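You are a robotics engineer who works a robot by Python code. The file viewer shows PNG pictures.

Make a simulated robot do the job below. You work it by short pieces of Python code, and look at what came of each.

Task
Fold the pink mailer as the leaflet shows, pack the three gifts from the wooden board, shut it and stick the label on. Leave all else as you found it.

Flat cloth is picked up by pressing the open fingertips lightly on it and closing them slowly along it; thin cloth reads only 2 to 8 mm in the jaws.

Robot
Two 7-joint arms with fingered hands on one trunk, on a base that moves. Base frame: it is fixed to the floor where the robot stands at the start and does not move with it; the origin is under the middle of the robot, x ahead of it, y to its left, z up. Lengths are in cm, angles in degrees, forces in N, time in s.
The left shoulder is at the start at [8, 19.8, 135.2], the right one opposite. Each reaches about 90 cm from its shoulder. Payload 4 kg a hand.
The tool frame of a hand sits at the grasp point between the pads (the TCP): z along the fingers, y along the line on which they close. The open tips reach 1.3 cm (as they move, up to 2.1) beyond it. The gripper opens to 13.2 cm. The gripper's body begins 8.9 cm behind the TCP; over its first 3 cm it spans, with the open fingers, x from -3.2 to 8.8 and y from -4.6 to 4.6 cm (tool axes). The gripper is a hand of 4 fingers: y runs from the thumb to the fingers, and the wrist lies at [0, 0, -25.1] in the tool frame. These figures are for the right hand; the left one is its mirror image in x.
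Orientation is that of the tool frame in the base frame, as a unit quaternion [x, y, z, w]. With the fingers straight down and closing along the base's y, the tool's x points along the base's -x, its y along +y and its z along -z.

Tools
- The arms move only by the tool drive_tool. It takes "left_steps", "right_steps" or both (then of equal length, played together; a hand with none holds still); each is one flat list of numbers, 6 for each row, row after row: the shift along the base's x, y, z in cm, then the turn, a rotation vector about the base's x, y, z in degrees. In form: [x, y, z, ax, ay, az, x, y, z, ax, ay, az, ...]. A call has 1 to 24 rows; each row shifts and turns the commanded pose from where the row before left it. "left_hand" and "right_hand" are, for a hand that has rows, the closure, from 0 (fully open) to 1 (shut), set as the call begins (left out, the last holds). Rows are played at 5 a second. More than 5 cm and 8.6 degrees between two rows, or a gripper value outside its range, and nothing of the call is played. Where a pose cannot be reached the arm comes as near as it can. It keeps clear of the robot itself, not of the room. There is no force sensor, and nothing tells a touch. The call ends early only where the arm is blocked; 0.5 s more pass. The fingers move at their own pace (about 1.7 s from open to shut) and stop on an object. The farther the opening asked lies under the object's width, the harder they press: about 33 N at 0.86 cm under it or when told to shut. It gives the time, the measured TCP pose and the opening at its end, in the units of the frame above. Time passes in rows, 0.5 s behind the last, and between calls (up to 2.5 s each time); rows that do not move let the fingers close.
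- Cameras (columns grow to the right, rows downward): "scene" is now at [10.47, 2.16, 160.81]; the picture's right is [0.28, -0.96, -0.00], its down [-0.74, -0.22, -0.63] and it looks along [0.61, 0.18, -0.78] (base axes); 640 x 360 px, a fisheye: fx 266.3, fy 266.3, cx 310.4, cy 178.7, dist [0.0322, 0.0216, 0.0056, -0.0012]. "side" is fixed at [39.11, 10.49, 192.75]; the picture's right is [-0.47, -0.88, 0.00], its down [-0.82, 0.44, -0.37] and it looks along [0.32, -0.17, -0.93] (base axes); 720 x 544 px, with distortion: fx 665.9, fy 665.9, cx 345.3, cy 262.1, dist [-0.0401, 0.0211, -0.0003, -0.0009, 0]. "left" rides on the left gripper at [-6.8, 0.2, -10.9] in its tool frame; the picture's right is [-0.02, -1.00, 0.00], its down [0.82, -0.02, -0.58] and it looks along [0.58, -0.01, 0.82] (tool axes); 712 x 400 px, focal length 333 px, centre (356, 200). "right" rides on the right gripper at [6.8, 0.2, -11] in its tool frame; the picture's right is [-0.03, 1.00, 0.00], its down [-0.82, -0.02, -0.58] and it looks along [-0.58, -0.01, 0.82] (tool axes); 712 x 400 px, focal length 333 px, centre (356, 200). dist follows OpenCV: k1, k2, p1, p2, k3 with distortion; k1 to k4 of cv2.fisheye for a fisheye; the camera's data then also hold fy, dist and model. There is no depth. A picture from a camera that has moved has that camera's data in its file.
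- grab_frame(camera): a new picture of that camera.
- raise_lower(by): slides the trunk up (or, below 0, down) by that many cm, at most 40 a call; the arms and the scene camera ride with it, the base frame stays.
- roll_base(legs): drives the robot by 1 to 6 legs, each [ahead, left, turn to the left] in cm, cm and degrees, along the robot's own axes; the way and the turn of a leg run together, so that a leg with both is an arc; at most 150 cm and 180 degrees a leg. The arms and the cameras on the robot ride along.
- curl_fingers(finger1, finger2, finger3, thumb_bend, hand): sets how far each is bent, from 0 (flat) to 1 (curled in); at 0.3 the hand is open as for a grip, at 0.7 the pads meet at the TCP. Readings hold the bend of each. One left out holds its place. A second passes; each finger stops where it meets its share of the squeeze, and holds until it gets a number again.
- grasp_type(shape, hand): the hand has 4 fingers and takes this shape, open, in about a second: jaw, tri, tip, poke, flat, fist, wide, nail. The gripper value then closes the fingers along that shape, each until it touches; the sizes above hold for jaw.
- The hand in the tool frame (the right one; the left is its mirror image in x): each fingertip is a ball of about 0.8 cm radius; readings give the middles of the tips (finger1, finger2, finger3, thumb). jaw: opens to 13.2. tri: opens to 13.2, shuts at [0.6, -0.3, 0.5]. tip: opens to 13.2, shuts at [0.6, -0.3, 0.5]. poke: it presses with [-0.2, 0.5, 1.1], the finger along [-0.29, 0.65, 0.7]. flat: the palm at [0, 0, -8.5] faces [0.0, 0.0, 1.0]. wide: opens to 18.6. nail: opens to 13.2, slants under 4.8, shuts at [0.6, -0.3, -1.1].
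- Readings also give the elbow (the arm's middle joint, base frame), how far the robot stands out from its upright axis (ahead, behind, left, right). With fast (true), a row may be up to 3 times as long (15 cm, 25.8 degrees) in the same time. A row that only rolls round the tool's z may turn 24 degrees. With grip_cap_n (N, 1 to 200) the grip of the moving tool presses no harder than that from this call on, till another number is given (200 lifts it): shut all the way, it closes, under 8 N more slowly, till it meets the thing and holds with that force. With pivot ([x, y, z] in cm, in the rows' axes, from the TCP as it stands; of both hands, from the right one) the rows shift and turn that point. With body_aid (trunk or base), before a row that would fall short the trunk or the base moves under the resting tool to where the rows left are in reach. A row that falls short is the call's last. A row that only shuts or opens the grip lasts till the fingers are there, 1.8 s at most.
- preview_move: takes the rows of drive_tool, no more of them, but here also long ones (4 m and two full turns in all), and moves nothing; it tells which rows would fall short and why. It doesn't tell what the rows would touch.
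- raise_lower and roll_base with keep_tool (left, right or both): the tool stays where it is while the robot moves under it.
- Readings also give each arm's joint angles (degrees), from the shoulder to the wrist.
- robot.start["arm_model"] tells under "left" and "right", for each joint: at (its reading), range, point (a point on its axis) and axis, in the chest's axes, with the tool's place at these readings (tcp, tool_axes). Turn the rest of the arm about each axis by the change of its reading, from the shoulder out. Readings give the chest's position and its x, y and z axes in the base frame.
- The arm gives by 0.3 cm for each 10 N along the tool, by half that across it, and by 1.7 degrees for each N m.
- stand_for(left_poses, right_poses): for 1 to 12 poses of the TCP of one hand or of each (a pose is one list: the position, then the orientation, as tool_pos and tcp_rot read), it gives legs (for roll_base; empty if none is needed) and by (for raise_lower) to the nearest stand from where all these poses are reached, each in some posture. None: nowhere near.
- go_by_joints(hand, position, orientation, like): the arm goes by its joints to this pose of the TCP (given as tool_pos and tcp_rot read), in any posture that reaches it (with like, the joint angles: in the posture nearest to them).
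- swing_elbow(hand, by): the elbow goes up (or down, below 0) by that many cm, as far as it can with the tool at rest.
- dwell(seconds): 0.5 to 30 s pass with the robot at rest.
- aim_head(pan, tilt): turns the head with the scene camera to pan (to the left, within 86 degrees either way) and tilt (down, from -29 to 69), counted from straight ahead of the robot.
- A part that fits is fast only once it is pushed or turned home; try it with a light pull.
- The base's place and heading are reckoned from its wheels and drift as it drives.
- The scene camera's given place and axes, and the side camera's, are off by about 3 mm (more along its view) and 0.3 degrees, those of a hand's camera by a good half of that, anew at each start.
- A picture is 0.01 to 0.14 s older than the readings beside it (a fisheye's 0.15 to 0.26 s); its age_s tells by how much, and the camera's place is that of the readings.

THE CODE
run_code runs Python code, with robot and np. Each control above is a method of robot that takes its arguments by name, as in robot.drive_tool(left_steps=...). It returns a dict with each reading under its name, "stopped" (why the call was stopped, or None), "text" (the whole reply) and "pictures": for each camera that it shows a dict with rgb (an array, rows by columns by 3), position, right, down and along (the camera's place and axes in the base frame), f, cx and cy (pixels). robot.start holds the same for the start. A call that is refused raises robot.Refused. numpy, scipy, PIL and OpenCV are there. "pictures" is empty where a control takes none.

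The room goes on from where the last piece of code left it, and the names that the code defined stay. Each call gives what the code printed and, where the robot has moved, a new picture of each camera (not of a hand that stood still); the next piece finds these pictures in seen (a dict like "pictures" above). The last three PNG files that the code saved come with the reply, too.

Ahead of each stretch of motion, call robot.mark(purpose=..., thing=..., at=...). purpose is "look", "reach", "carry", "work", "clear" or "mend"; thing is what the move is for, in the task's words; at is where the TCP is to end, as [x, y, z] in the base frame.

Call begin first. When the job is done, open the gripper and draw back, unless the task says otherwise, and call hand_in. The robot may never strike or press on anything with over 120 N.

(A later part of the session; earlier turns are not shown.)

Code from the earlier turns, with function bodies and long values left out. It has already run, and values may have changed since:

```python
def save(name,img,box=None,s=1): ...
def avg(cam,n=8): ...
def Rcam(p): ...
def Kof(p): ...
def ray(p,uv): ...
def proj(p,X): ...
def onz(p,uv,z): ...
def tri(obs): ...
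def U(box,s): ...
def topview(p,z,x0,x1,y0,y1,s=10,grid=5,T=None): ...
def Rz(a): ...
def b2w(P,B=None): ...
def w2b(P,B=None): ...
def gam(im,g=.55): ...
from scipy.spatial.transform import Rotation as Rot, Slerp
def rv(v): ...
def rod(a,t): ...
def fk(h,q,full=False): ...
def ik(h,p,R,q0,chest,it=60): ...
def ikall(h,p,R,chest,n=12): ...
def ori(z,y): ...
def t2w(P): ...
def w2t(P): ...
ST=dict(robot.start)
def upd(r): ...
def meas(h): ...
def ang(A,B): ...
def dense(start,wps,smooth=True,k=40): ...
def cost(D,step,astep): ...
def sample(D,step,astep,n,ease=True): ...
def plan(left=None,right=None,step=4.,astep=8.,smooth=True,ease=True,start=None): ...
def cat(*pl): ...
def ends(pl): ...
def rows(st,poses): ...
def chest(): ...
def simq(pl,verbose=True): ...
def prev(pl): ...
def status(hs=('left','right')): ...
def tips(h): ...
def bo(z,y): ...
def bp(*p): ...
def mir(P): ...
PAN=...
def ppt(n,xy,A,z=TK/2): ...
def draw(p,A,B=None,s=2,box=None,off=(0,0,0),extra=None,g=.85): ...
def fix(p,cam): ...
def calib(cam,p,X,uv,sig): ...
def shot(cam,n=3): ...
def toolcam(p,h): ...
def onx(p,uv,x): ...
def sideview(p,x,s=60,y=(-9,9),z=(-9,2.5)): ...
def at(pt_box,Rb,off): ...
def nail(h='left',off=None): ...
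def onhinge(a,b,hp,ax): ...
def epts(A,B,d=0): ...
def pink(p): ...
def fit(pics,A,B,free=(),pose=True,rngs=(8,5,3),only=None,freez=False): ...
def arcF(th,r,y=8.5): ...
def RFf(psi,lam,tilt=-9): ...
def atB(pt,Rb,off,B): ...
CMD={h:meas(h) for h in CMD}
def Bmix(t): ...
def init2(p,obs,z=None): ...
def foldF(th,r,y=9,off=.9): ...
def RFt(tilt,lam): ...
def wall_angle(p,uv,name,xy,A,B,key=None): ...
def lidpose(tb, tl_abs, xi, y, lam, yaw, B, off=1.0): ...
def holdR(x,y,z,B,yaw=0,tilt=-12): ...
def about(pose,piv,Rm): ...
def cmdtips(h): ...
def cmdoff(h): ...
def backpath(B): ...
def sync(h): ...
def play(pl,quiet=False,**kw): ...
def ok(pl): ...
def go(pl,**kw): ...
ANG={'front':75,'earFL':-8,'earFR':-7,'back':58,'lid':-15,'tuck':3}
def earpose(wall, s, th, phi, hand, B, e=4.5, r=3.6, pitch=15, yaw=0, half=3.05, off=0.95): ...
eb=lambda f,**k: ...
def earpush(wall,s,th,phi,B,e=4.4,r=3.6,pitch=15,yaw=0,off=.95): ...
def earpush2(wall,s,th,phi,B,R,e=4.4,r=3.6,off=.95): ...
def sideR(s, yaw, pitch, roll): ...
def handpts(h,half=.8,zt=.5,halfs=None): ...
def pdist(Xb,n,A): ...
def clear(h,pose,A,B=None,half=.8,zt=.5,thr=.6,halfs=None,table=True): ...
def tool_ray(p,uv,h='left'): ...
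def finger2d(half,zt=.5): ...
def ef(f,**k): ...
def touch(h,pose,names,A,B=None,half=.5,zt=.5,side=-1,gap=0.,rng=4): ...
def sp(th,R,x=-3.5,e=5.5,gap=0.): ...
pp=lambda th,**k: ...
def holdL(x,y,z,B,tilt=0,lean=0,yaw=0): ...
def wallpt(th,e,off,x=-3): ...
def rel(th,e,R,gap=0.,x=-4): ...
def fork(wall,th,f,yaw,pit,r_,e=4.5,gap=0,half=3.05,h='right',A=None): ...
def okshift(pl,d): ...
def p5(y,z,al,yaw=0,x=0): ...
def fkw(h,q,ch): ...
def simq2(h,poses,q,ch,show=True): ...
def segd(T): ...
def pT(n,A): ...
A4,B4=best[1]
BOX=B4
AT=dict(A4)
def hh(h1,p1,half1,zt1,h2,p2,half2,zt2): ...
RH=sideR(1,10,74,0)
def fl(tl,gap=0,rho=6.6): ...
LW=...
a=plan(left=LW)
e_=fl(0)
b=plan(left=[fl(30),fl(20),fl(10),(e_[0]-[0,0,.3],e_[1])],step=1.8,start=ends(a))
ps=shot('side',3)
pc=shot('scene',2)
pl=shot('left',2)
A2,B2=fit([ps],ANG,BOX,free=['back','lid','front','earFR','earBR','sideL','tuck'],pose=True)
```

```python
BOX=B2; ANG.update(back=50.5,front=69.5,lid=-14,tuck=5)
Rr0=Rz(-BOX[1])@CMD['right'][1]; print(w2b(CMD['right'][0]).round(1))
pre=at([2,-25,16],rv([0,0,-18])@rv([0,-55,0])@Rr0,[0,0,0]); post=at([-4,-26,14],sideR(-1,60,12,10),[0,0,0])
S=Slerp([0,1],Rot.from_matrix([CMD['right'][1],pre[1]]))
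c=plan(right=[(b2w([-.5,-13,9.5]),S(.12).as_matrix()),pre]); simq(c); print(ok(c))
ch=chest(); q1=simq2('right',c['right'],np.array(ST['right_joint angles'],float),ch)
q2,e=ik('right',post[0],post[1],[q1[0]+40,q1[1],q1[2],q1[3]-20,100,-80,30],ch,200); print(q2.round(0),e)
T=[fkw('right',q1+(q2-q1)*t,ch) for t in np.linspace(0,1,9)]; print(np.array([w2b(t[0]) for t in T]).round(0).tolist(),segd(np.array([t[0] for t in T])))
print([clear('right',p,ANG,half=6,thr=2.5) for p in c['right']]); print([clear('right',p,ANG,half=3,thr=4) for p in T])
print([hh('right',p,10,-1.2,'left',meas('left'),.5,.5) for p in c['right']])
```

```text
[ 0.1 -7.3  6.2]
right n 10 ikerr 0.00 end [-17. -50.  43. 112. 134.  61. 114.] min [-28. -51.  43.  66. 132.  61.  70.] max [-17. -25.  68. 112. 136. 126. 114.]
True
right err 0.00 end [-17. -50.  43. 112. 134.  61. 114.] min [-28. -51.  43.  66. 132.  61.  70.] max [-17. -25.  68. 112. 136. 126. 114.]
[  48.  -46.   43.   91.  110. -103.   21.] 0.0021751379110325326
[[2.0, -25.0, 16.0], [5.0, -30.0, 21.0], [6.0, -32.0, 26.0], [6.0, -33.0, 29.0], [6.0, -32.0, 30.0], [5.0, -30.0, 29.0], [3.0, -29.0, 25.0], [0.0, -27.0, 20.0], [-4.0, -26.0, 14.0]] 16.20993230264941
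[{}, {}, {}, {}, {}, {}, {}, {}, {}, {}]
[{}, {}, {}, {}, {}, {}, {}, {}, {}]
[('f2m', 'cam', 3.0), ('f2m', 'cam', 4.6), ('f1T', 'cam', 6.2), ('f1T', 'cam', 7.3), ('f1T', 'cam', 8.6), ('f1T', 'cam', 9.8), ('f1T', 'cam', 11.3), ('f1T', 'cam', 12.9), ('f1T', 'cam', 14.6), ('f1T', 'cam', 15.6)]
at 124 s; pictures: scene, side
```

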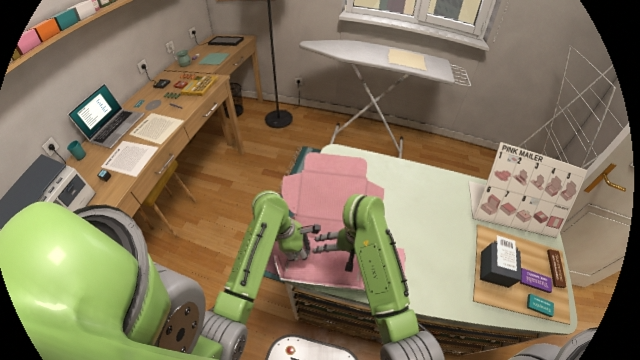

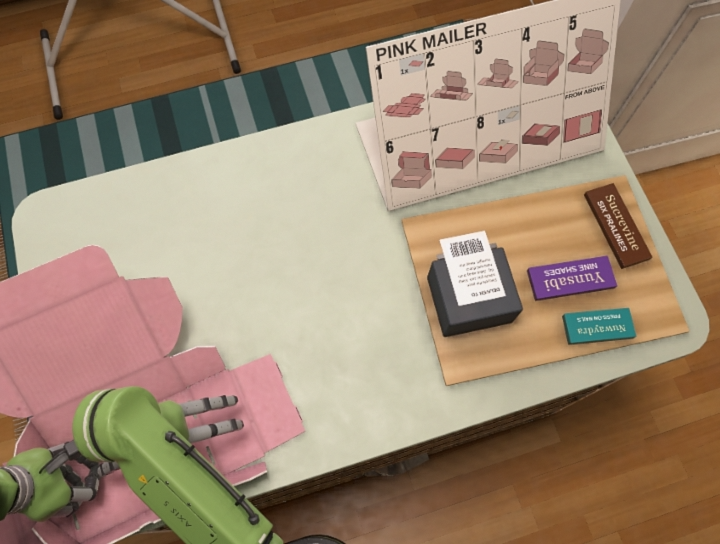

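```python
f0=fork(-1,69.5,-16,-20,25,4.2,e=8.6)
robot.mark(purpose='reach',thing='front-right ear of the pink mailer',at=f0[0].tolist())
r=go(c,right_hand=.758)
q1=np.array(ST['right_joint angles'],float); ch=chest()
q2,e=ik('right',post[0],post[1],[q1[0]+40,q1[1],q1[2],q1[3]-20,100,-80,30],ch,200); print(q2.round(0),e)
T=[fkw('right',q1+(q2-q1)*t,ch) for t in np.linspace(0,1,9)]; print(segd(np.array([t[0] for t in T])))
try:
    r=upd(robot.go_by_joints(hand='right',position=post[0].tolist(),orientation=Rot.from_matrix(post[1]).as_quat().tolist(),like=q2.round(1).tolist()))
    CMD['right']=post; print(r['text'][:200])
except robot.Refused as ex: print('refused',ex)
status(); print(ST['right_fingertips'],ST['chest position'])
```

```text
right box [  2.43 -24.91  16.06] err [0.43 0.09 0.06] [-0.2 -0.1 -0.1] w 4.38 q [-17, -48, 41, 113, 133, 63, 113] elb [12.0, 14.0, 110.0]
[  48.  -45.   41.   92.  110. -103.   21.] 0.0022808577209484765
16.30211572826976
refused it found no way there; nothing moved
left box [0.72 7.14 2.35] err [-0.25 -0.08  0.69] [ 0.2 -0.6 -0.1] w 0.0 q [1, -35, 58, 76, 54, -116, 58] elb [30.0, 54.0, 111.0]
right box [  2.43 -24.91  16.06] err [0.43 0.09 0.06] [-0.2 -0.1 -0.1] w 4.38 q [-17, -48, 41, 113, 133, 63, 113] elb [12.0, 14.0, 110.0]
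[[1.86, 3.02, 0.53], [-1.86, 2.96, 0.49], [-1.78, -2.98, 0.49], [1.77, -3.04, 0.62]] [18.87, 36.19, 138.55]
at 127 s; pictures: scene, right, side
```

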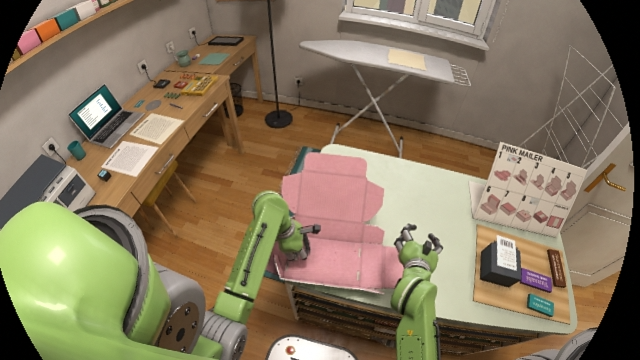

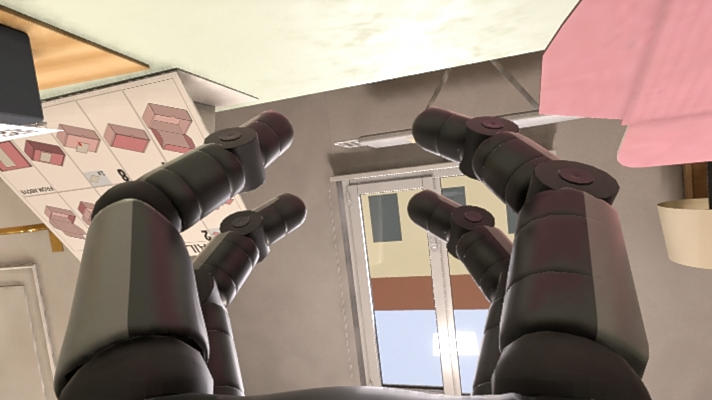

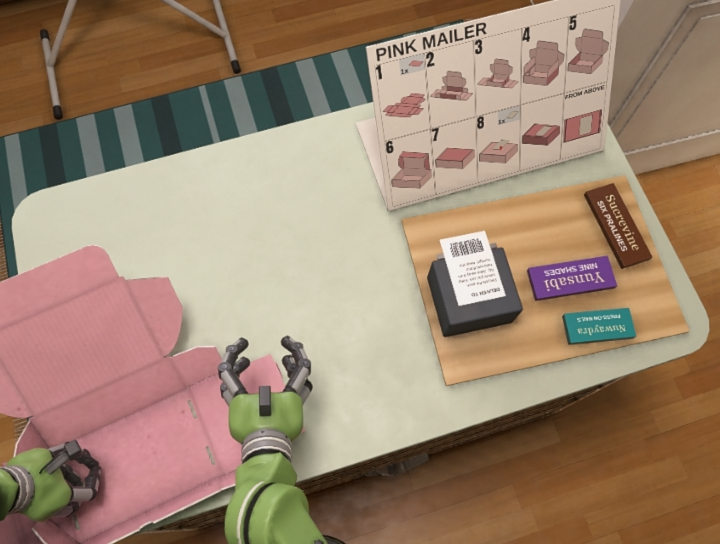

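```python
cands=[]
for P2 in ([0,-26,14],[3,-26,14],[6,-26,15],[3,-26,18]):
    for yw,pt,rl in ((60,10,5),(68,10,0),(75,10,0),(80,12,-10)):
        post=at(P2,sideR(-1,yw,pt,rl),[0,0,0]); q2,e=ik('right',post[0],post[1],[q1[0]+40,q1[1],q1[2],q1[3]-20,100,-70,30],ch,200)
        T=[fkw('right',q1+(q2-q1)*t,ch) for t in np.linspace(0,1,11)]; TT=np.array([t[0] for t in T])
        cl=[clear('right',p,ANG,half=3,thr=3) for p in T]
        print(P2,yw,q2.round(0),round(e,2),round(segd(TT),1),round(TT[:,2].min()-85.85,1),[c for c in cl if c])
        if e<.1 and q2[5]<-20 and not any(cl): cands.append((post,q2,segd(TT)))
print(len(cands))
```

```text
[0, -26, 14] 60 [ 40. -40.  40.  88. 108. -93.  23.] 0.0 15.4 14.0 []
[0, -26, 14] 68 [ 37. -46.  40.  92. 103. -79.  23.] 0.01 14.2 14.0 []
[0, -26, 14] 75 [ 33. -50.  39.  96.  99. -65.  18.] 0.0 12.9 14.0 []
[0, -26, 14] 80 [ 28. -55.  41.  98.  93. -53.  28.] 0.0 12.3 14.0 []
[3, -26, 14] 60 [ 35. -36.  40.  85. 105. -87.  22.] 0.0 15.3 14.0 []
[3, -26, 14] 68 [ 32. -42.  40.  89. 100. -73.  23.] 0.01 14.0 14.0 []
[3, -26, 14] 75 [ 27. -46.  39.  93.  96. -59.  19.] 0.0 12.7 14.0 []
[3, -26, 14] 80 [ 22. -51.  42.  95.  88. -47.  30.] 0.0 12.1 14.0 []
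[6, -26, 15] 60 [ 31. -32.  41.  82. 102. -82.  23.] 0.0 15.3 15.0 []
[6, -26, 15] 68 [ 27. -38.  41.  87.  97. -68.  25.] 0.0 14.1 15.0 []
[6, -26, 15] 75 [ 23. -42.  41.  91.  91. -54.  23.] 0.0 13.0 15.0 []
[6, -26, 15] 80 [ 18. -47.  45.  92.  83. -43.  36.] 0.01 12.6 15.0 []
[3, -26, 18] 60 [ 35. -39.  44.  89. 104. -88.  29.] 0.0 15.7 16.2 []
[3, -26, 18] 68 [ 32. -45.  44.  94.  97. -74.  30.] 0.0 14.4 16.2 []
[3, -26, 18] 75 [ 27. -50.  44.  98.  91. -60.  27.] 0.0 13.1 16.2 []
[3, -26, 18] 80 [ 22. -55.  47.  99.  83. -49.  39.] 0.01 12.6 16.2 []
16
at 127 s; pictures: none, as the robot has not moved
```

```python
for i in (0,4,1,5,8,9,6,10,13,14,11):
    post,q2,_=cands[i]
    try:
        r=upd(robot.go_by_joints(hand='right',position=post[0].tolist(),orientation=Rot.from_matrix(post[1]).as_quat().tolist(),like=q2.round(1).tolist()))
        CMD['right']=post; print('ok',i,r['text'][:100]); break
    except robot.Refused as ex: print(i,'refused',ex)
status(); print(ST['chest position'])
```

```text
ok 0 clock: 130.1
left_tool_pos: [61.91, 42.21, 88.2]
left_tcp_rot: [0.652, 0.746, -0.087, 0.106]
left_wi
left box [0.72 7.14 2.35] err [-0.25 -0.08  0.69] [ 0.3 -0.4 -0.2] w 0.0 q [1, -33, 54, 78, 54, -116, 58] elb [30.0, 54.0, 111.0]
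right box [ -0.04 -25.95  13.97] err [-0.04  0.05 -0.03] [ 0.3 -0.2 -0.1] w 4.38 q [40, -33, 27, 95, 108, -94, 25] elb [18.0, 21.0, 108.0]
[18.85, 36.09, 139.05]
at 130 s; pictures: scene, right, side
```

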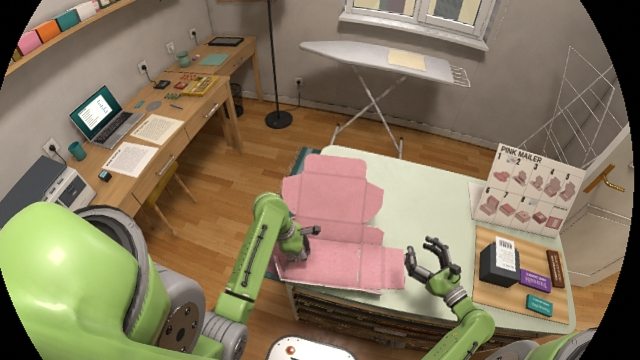

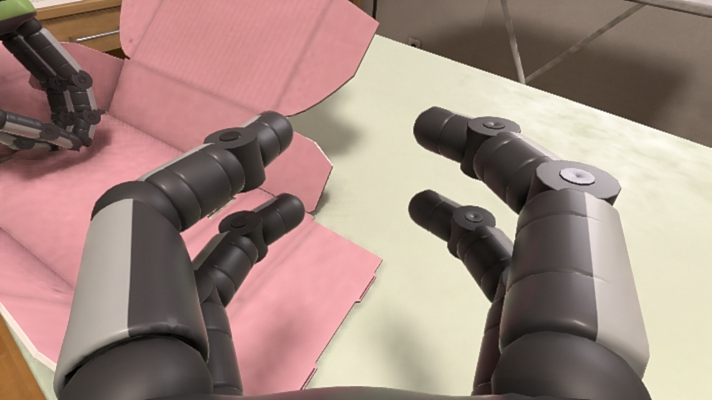

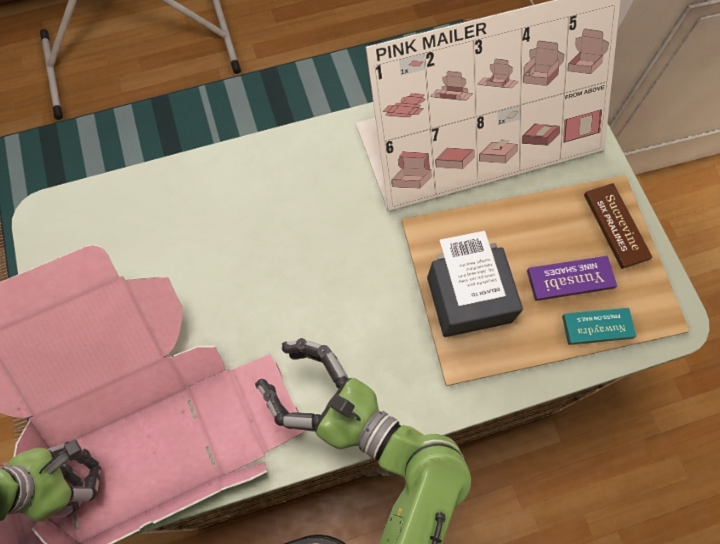

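```python
ps=shot('side',3); pr=shot('right',3)
A2,B2=fit([ps],ANG,BOX,free=['back','lid','front','earFR','earBR','tuck'],pose=True)
A3,B3=fit([pr],A2,B2,free=[],pose=True,freez=True)
BOX=B2; ANG.update({k:A2[k] for k in('back','lid','front','earFR','earBR','tuck')})
save('a.png',draw(pr,A2,B2,2))
TF=ANG['front']
def fF(f,e=4.5,r_=None,gap=0): 
    t=np.clip(f/137,0,1); return fork(-1,TF-2*t,f,-22+20*t,25-5*t,r_ or 4.3-.6*t,e=e+.4*t,gap=gap)
a=plan(right=[fF(-24,5.6,r_=11),fF(-20,4.9,r_=7),fF(-15)]); b=plan(right=[fF(f) for f in(20,50,80,110,139)],step=1.8,start=ends(a))
print(np.array([w2b(p) for p,R in cat(a,b)['right']]).round(1).tolist()); simq(cat(a,b)); print(ok(cat(a,b)))
print([clear('right',p,ANG,half=3,thr=1) for p in a['right']])
print([clear('right',fF(f),{**ANG,'earFR':f},half=3,thr=1) for f in (20,50,80,110,139)])
```

```text
fit n [129] med 0.15 dpose [ 0.01  0.01 -0.  ] -0.02 {'back': np.float64(50.4), 'lid': np.float64(-14.2), 'front': np.float64(69.1), 'earFR': np.float64(-7.5), 'earBR': np.float64(0.4), 'tuck': np.float64(7.7)}
fit n [69] med 0.24 dpose [-0.12  0.33 -0.08] 0.16 {}
[[-1.7, -25.2, 14.0], [-4.9, -23.3, 13.8], [-7.8, -21.4, 13.5], [-9.9, -19.9, 13.0], [-11.3, -18.7, 12.3], [-12.0, -17.8, 11.5], [-11.6, -17.3, 9.7], [-9.7, -17.0, 6.6], [-8.7, -16.8, 5.0], [-8.0, -17.1, 5.2], [-6.4, -17.3, 5.7], [-4.8, -17.0, 6.2], [-3.5, -16.1, 6.6], [-2.4, -14.8, 6.8], [-1.9, -13.3, 6.9], [-1.7, -11.6, 7.0], [-2.0, -10.0, 6.7], [-2.2, -9.2, 6.6]]
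right n 18 ikerr 0.01 end [  13.  -11.   20.   76.  113. -122.    9.] min [  13.  -40.   19.   76.  110. -144.    1.] max [ 50. -11.  29.  99. 130. -98.  24.]
True
[{}, {}, {}, {}, {}, {}, {}, {'earFR': ('f3T', 0.8)}, {'earFR': ('f3T', 0.5), 'TABLE': ('f3m', 0.8)}]
[{'earFR': ('thT', -0.0)}, {'earFR': ('thT', -0.0)}, {'earFR': ('thT', -0.0)}, {'earFR': ('thT', -0.1)}, {'front': ('thm', 0.8), 'earFR': ('thm', -0.2)}]
at 130 s; pictures: scene, side, a.png
```

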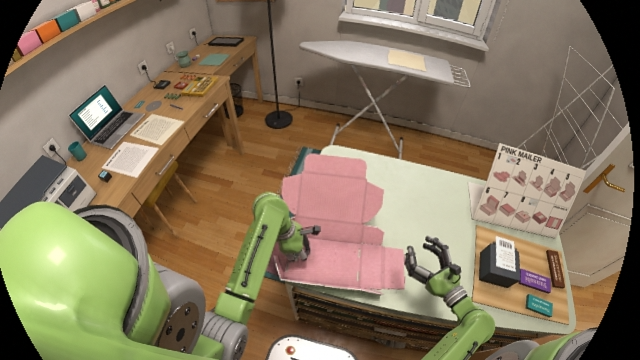

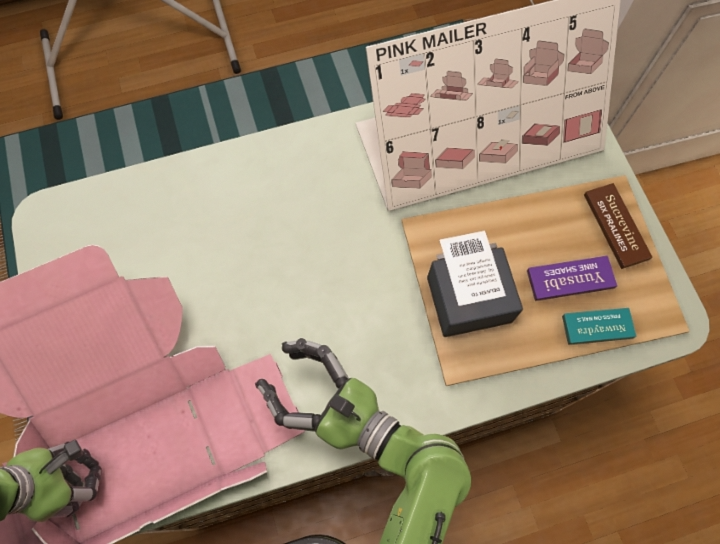

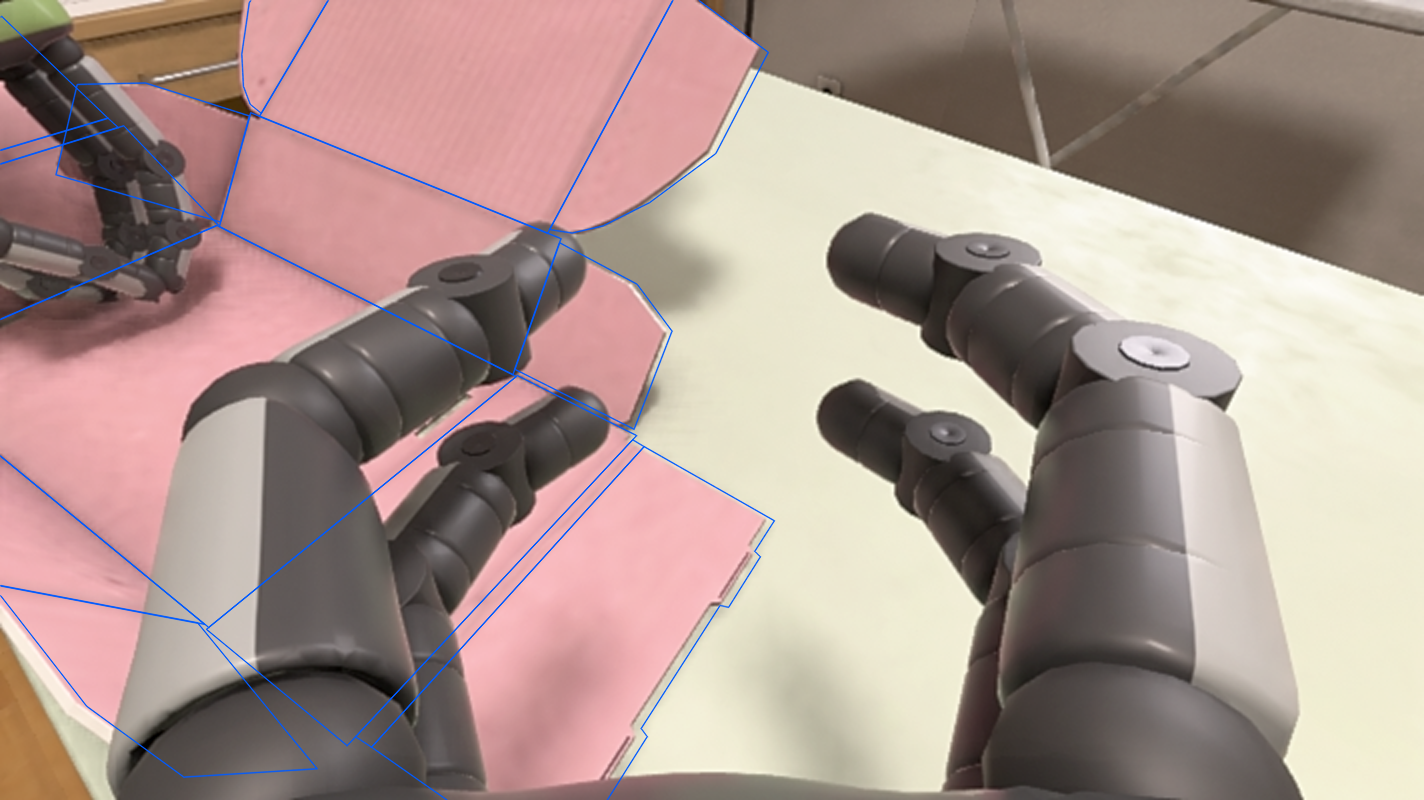

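```python
r=go(a)
pr=shot('right',2); save('a.png',draw(pr,ANG,BOX,2))
```

```text
right box [ -8.84 -16.92   4.94] err [-0.12 -0.07 -0.03] [-0.  -0.2 -0. ] w 4.4 q [38, -26, 20, 85, 117, -129, 1] elb [20.0, 20.0, 107.0]
at 132 s; pictures: scene, right, side, a.png
```

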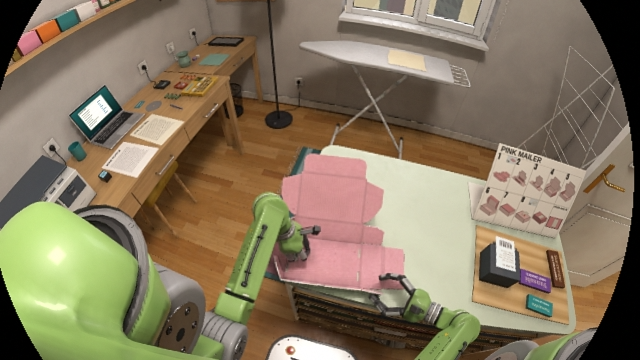

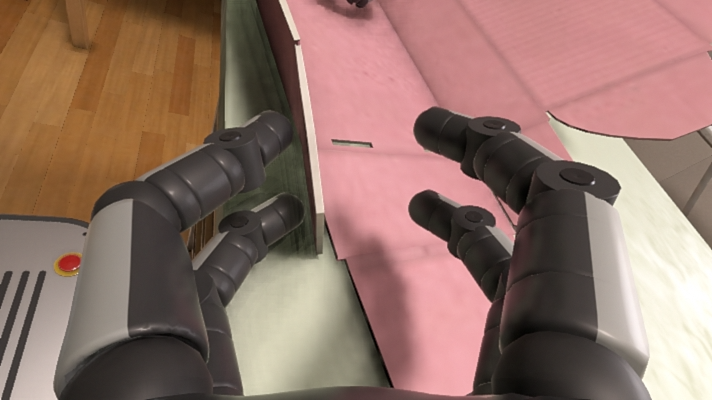

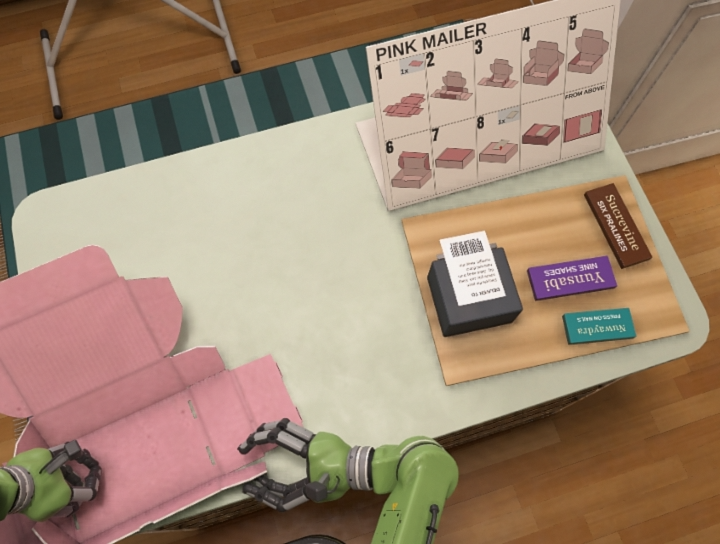

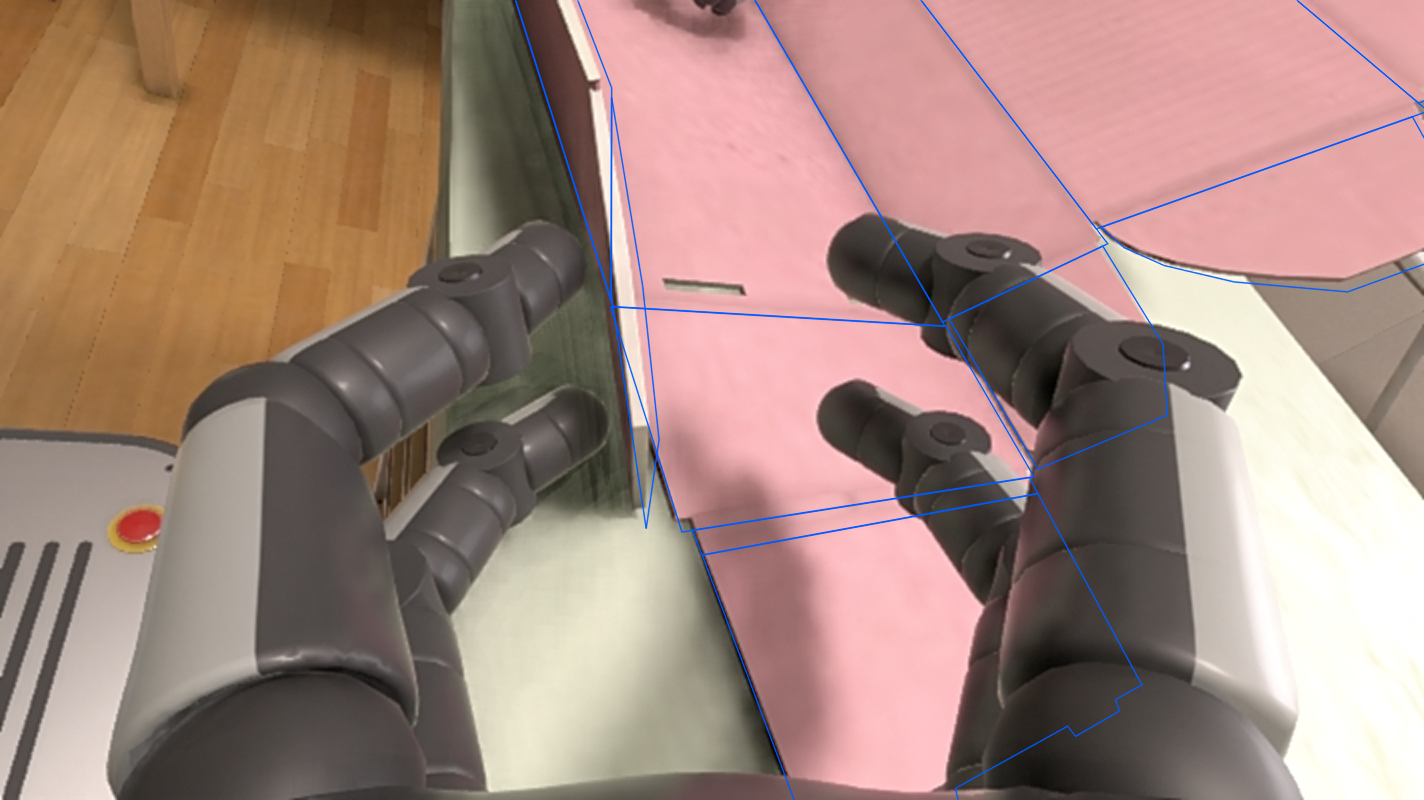

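```python
b=plan(right=[fF(f) for f in(20,50,80,110,142)],step=1.8)
robot.mark(purpose='work',thing='front-right ear of the pink mailer',at=b['right'][-1][0].tolist())
r=go(b)
ps=shot('side',3); pr=shot('right',2); A2={**ANG,'earFR':140,'front':67}
save('a.png',draw(pr,A2,BOX,2)); save('c.png',draw(ps,A2,BOX,3,(60,330,360,544)))
ANG.update(earFR=70,front=68)
TB=ANG['back']
def fB(f,e=4.5,r_=None,gap=0): 
    t=np.clip(f/137,0,1); return fork(1,TB-2*t,f,20-8*t,25-7*t,r_ or 4.35-.7*t,e=e+.4*t,gap=gap)
Rm=Rz(-BOX[1])@Rot.from_matrix([fF(70)[1],fB(0)[1]]).mean().as_matrix()
u=fF(68); a=plan(right=[fF(105),(u[0]+Rz(BOX[1])@[0,-1,0],u[1]),at([3,-20,7],Rm,[0,0,0]),fB(-3,9.3,r_=4.9),fB(-4,7.6,r_=4.5)],step=3.5)
a2=plan(right=[fB(-6)],step=1.6,start=ends(a)); b=plan(right=[fB(f) for f in(20,50,80,110,141)],step=1.8,start=ends(a2))
print(np.array([w2b(p) for p,R in cat(a,a2,b)['right']]).round(1).tolist()); simq(cat(a,a2,b)); print(ok(cat(a,a2,b)))
print([clear('right',p,ANG,half=3,thr=1) for p in cat(a,a2)['right']])
print([clear('right',fB(f),{**ANG,'earBR':f},half=3,thr=1) for f in (20,50,80,110,139)])
```

```text
right box [-2.21 -9.18  6.66] err [ 0.11 -0.11  0.13] [ 0.3  0.1 -0. ] w 4.51 q [13, -12, 22, 75, 114, -123, 9] elb [26.0, 14.0, 107.0]
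[[-1.9, -10.6, 6.8], [-2.0, -13.8, 6.9], [-3.0, -16.7, 6.7], [-2.2, -17.9, 6.7], [-0.6, -18.9, 6.8], [1.3, -19.6, 7.0], [3.1, -20.0, 7.0], [4.9, -20.1, 6.7], [7.0, -20.2, 6.0], [8.6, -20.2, 5.3], [9.3, -20.1, 4.7], [9.0, -18.5, 4.4], [9.0, -16.9, 4.4], [8.9, -15.4, 4.3], [8.2, -15.6, 4.8], [6.9, -15.6, 5.9], [5.6, -15.1, 6.9], [4.6, -14.0, 7.7], [4.0, -12.4, 8.1], [3.9, -10.6, 8.2], [4.2, -9.0, 7.9], [4.6, -8.3, 7.5]]
right n 22 ikerr 0.02 end [   6.    7.   28.   46.  112. -128.   72.] min [   6.  -14.   13.   32.   99. -137.    9.] max [  27.   30.   32.   76.  118. -123.   75.]
True
[{'earFR': ('thm', -0.9)}, {'earFR': ('thd', -0.7)}, {}, {}, {}, {}, {}, {}, {}, {}, {'TABLE': ('f2T', 0.8)}, {'earBR': ('f1T', 0.8), 'TABLE': ('f2T', 0.6)}, {'earBR': ('f1T', 0.5), 'TABLE': ('f2T', 0.6)}, {'earBR': ('f1T', 0.5), 'TABLE': ('f2T', 0.5)}]
[{'earBR': ('f1T', -0.0)}, {'earBR': ('f1T', -0.0)}, {'earBR': ('f1T', -0.0)}, {'earBR': ('f1T', -0.1)}, {'earBR': ('f1T', -0.1)}]
at 135 s; pictures: scene, right, side, a.png, c.png
```

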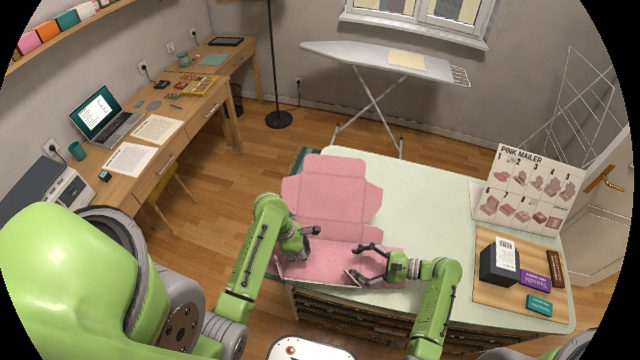

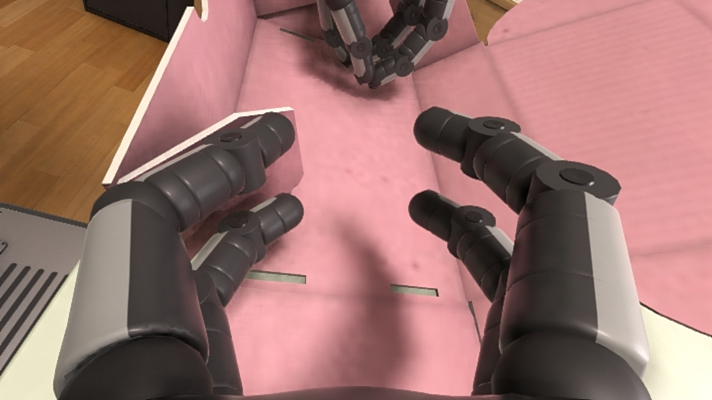

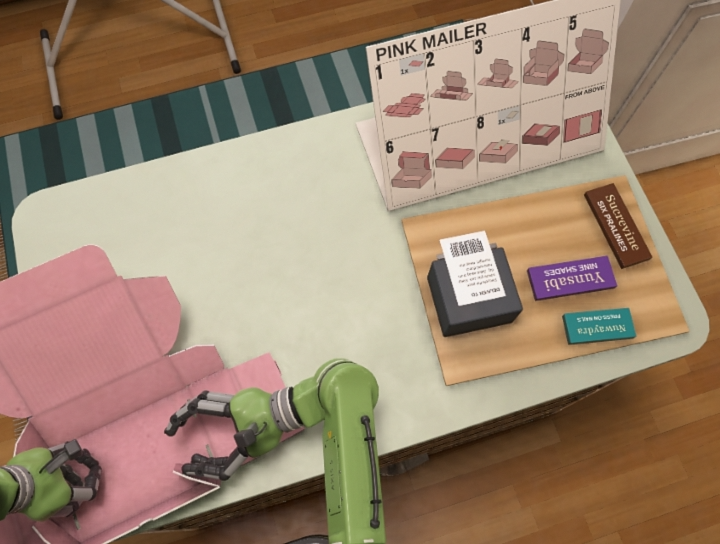

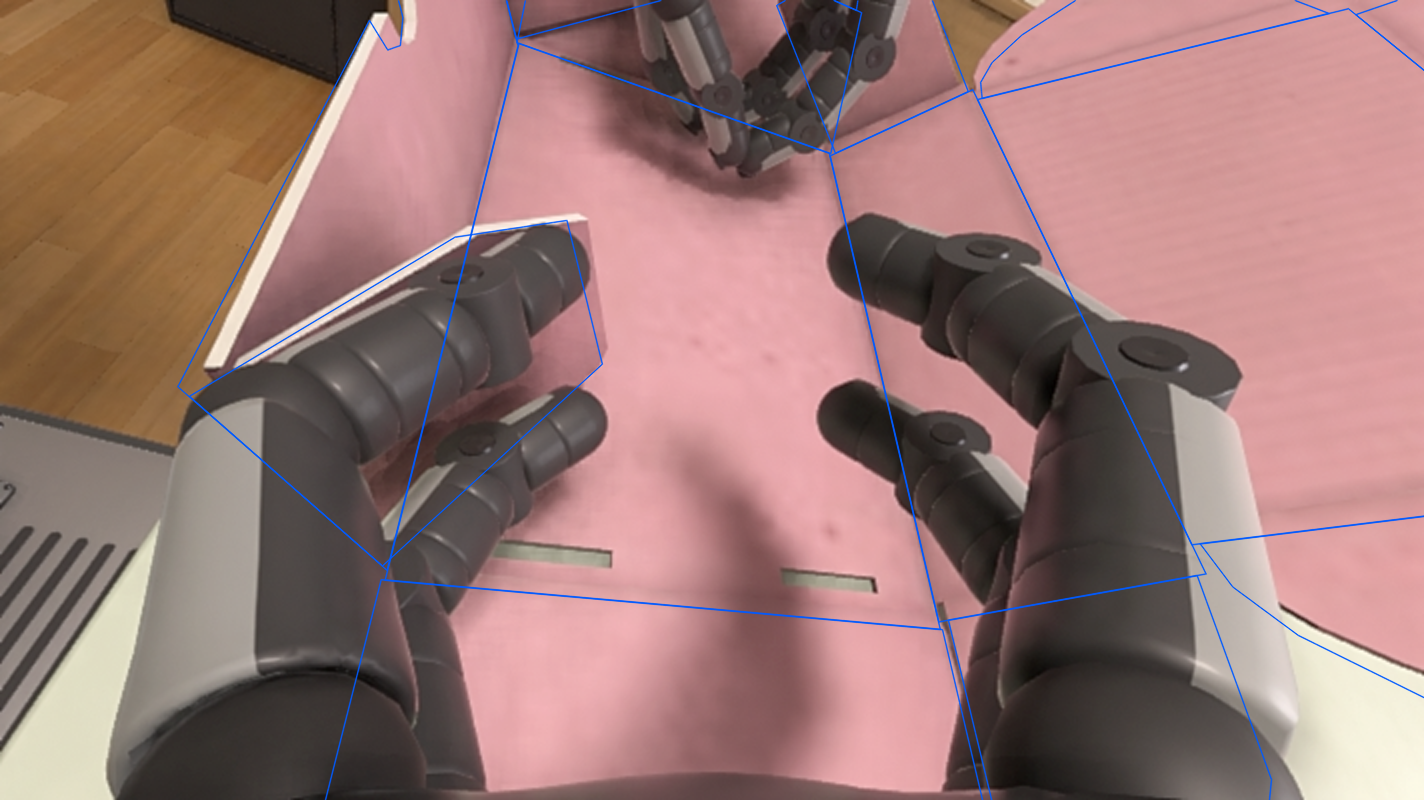

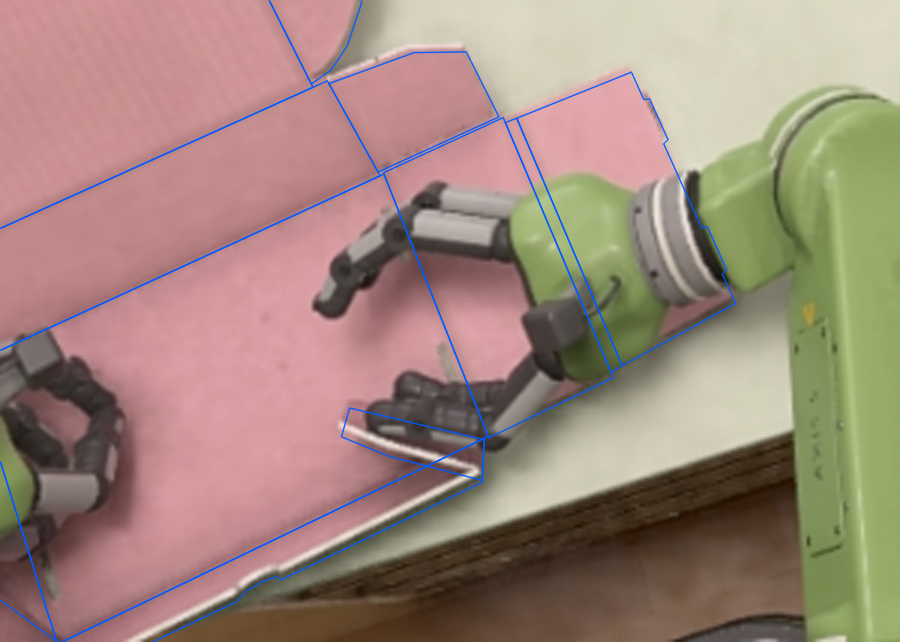

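```python
robot.mark(purpose='reach',thing='back-right ear of the pink mailer',at=a2['right'][-1][0].tolist())
r=go(a)
ps=shot('side',3); pr=shot('right',2)
A2,B2=fit([ps],ANG,BOX,free=['back','lid','front','earFR','earBR'],pose=True)
save('a.png',draw(pr,A2,B2,2)); save('c.png',draw(ps,A2,B2,3,(60,330,360,544)))
```

```text
right box [  8.95 -18.59   4.37] err [-0.09 -0.1  -0.04] [-0.1  0.  -0.2] w 4.51 q [14, 26, 16, 34, 98, -128, 57] elb [43.0, 7.0, 115.0]
fit n [119] med 0.15 dpose [ 0.09 -0.01  0.  ] 0.55 {'back': np.float64(50.1), 'lid': np.float64(-14.2), 'front': np.float64(70.0), 'earFR': np.float64(80.7), 'earBR': np.float64(0.5)}
at 138 s; pictures: scene, right, side, a.png, c.png
```

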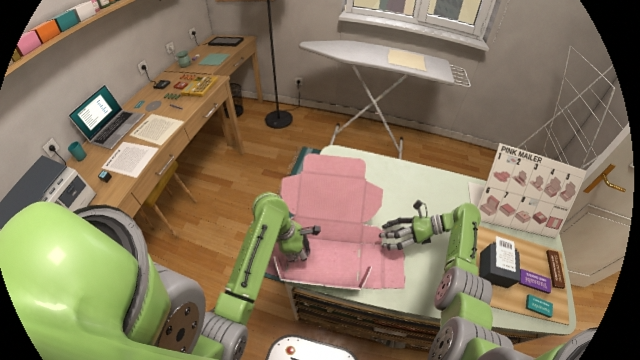

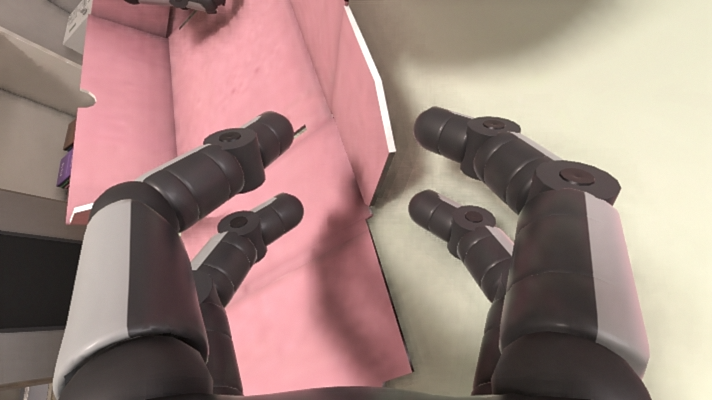

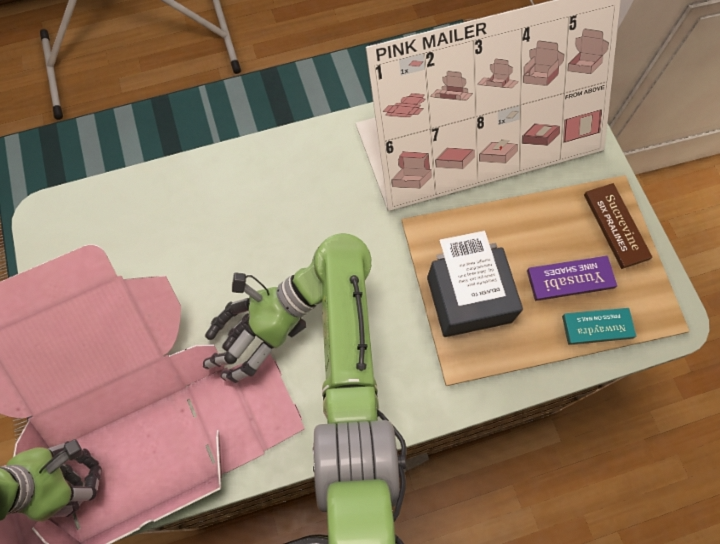

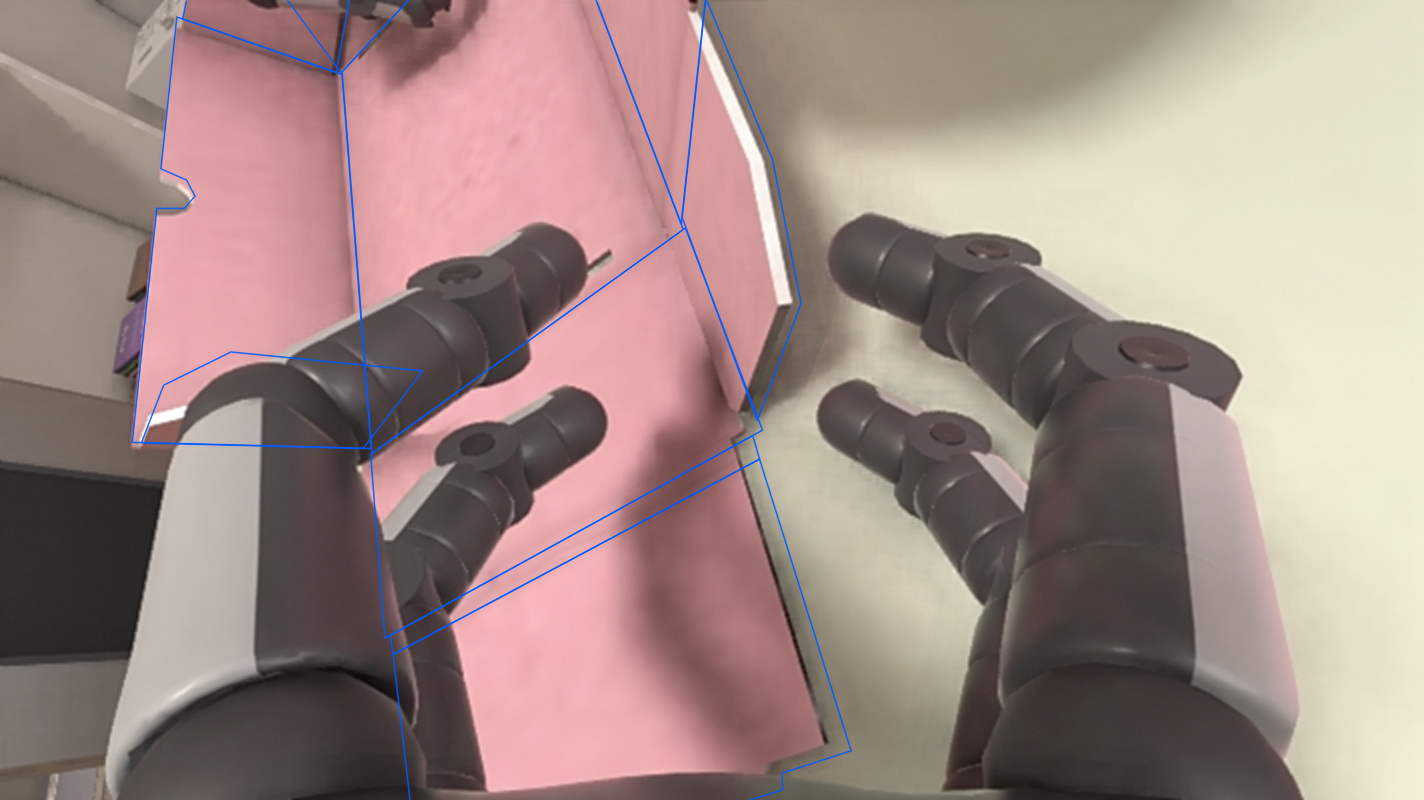

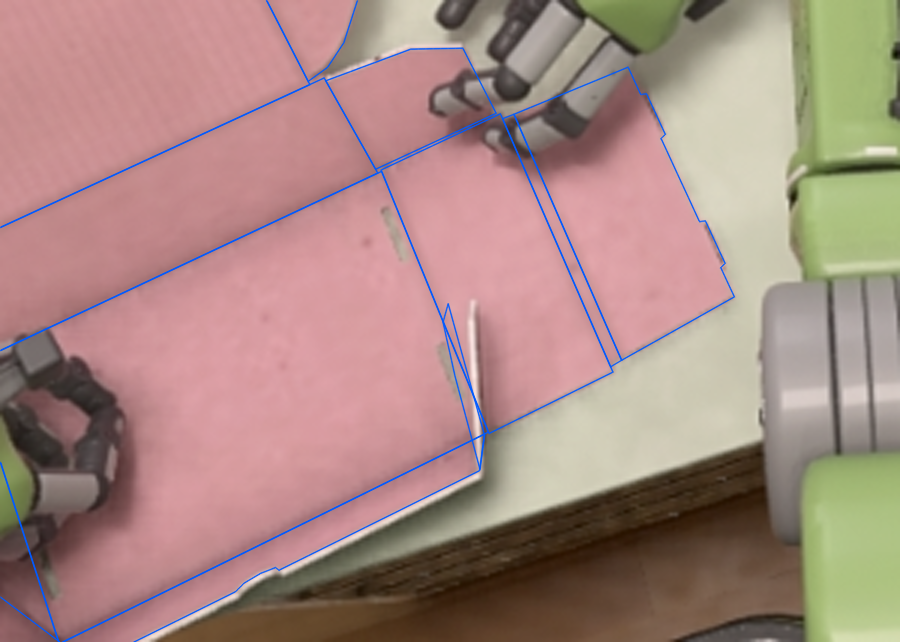

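```python
robot.mark(purpose='work',thing='back-right ear of the pink mailer',at=b['right'][-1][0].tolist())
r=go(cat(a2,b))
ps=shot('side',3); pr=shot('right',2)
A2,B2=fit([ps],{**ANG,'earBR':138,'earFR':69},B2,free=['back','lid','front'],pose=True)
save('a.png',draw(pr,A2,B2,2)); save('c.png',draw(ps,A2,B2,3,(60,330,360,544)))
```

```text
right box [ 4.64 -8.25  7.49] err [ 0.07  0.02 -0.05] [ 0.1 -0.1 -0. ] w 4.45 q [6, 6, 31, 44, 112, -128, 71] elb [37.0, 11.0, 111.0]
fit n [92] med 0.15 dpose [-0.03 -0.03 -0.  ] 0.26 {'back': np.float64(48.0), 'lid': np.float64(-14.7), 'front': np.float64(70.5)}
at 140 s; pictures: scene, right, side, a.png, c.png
```

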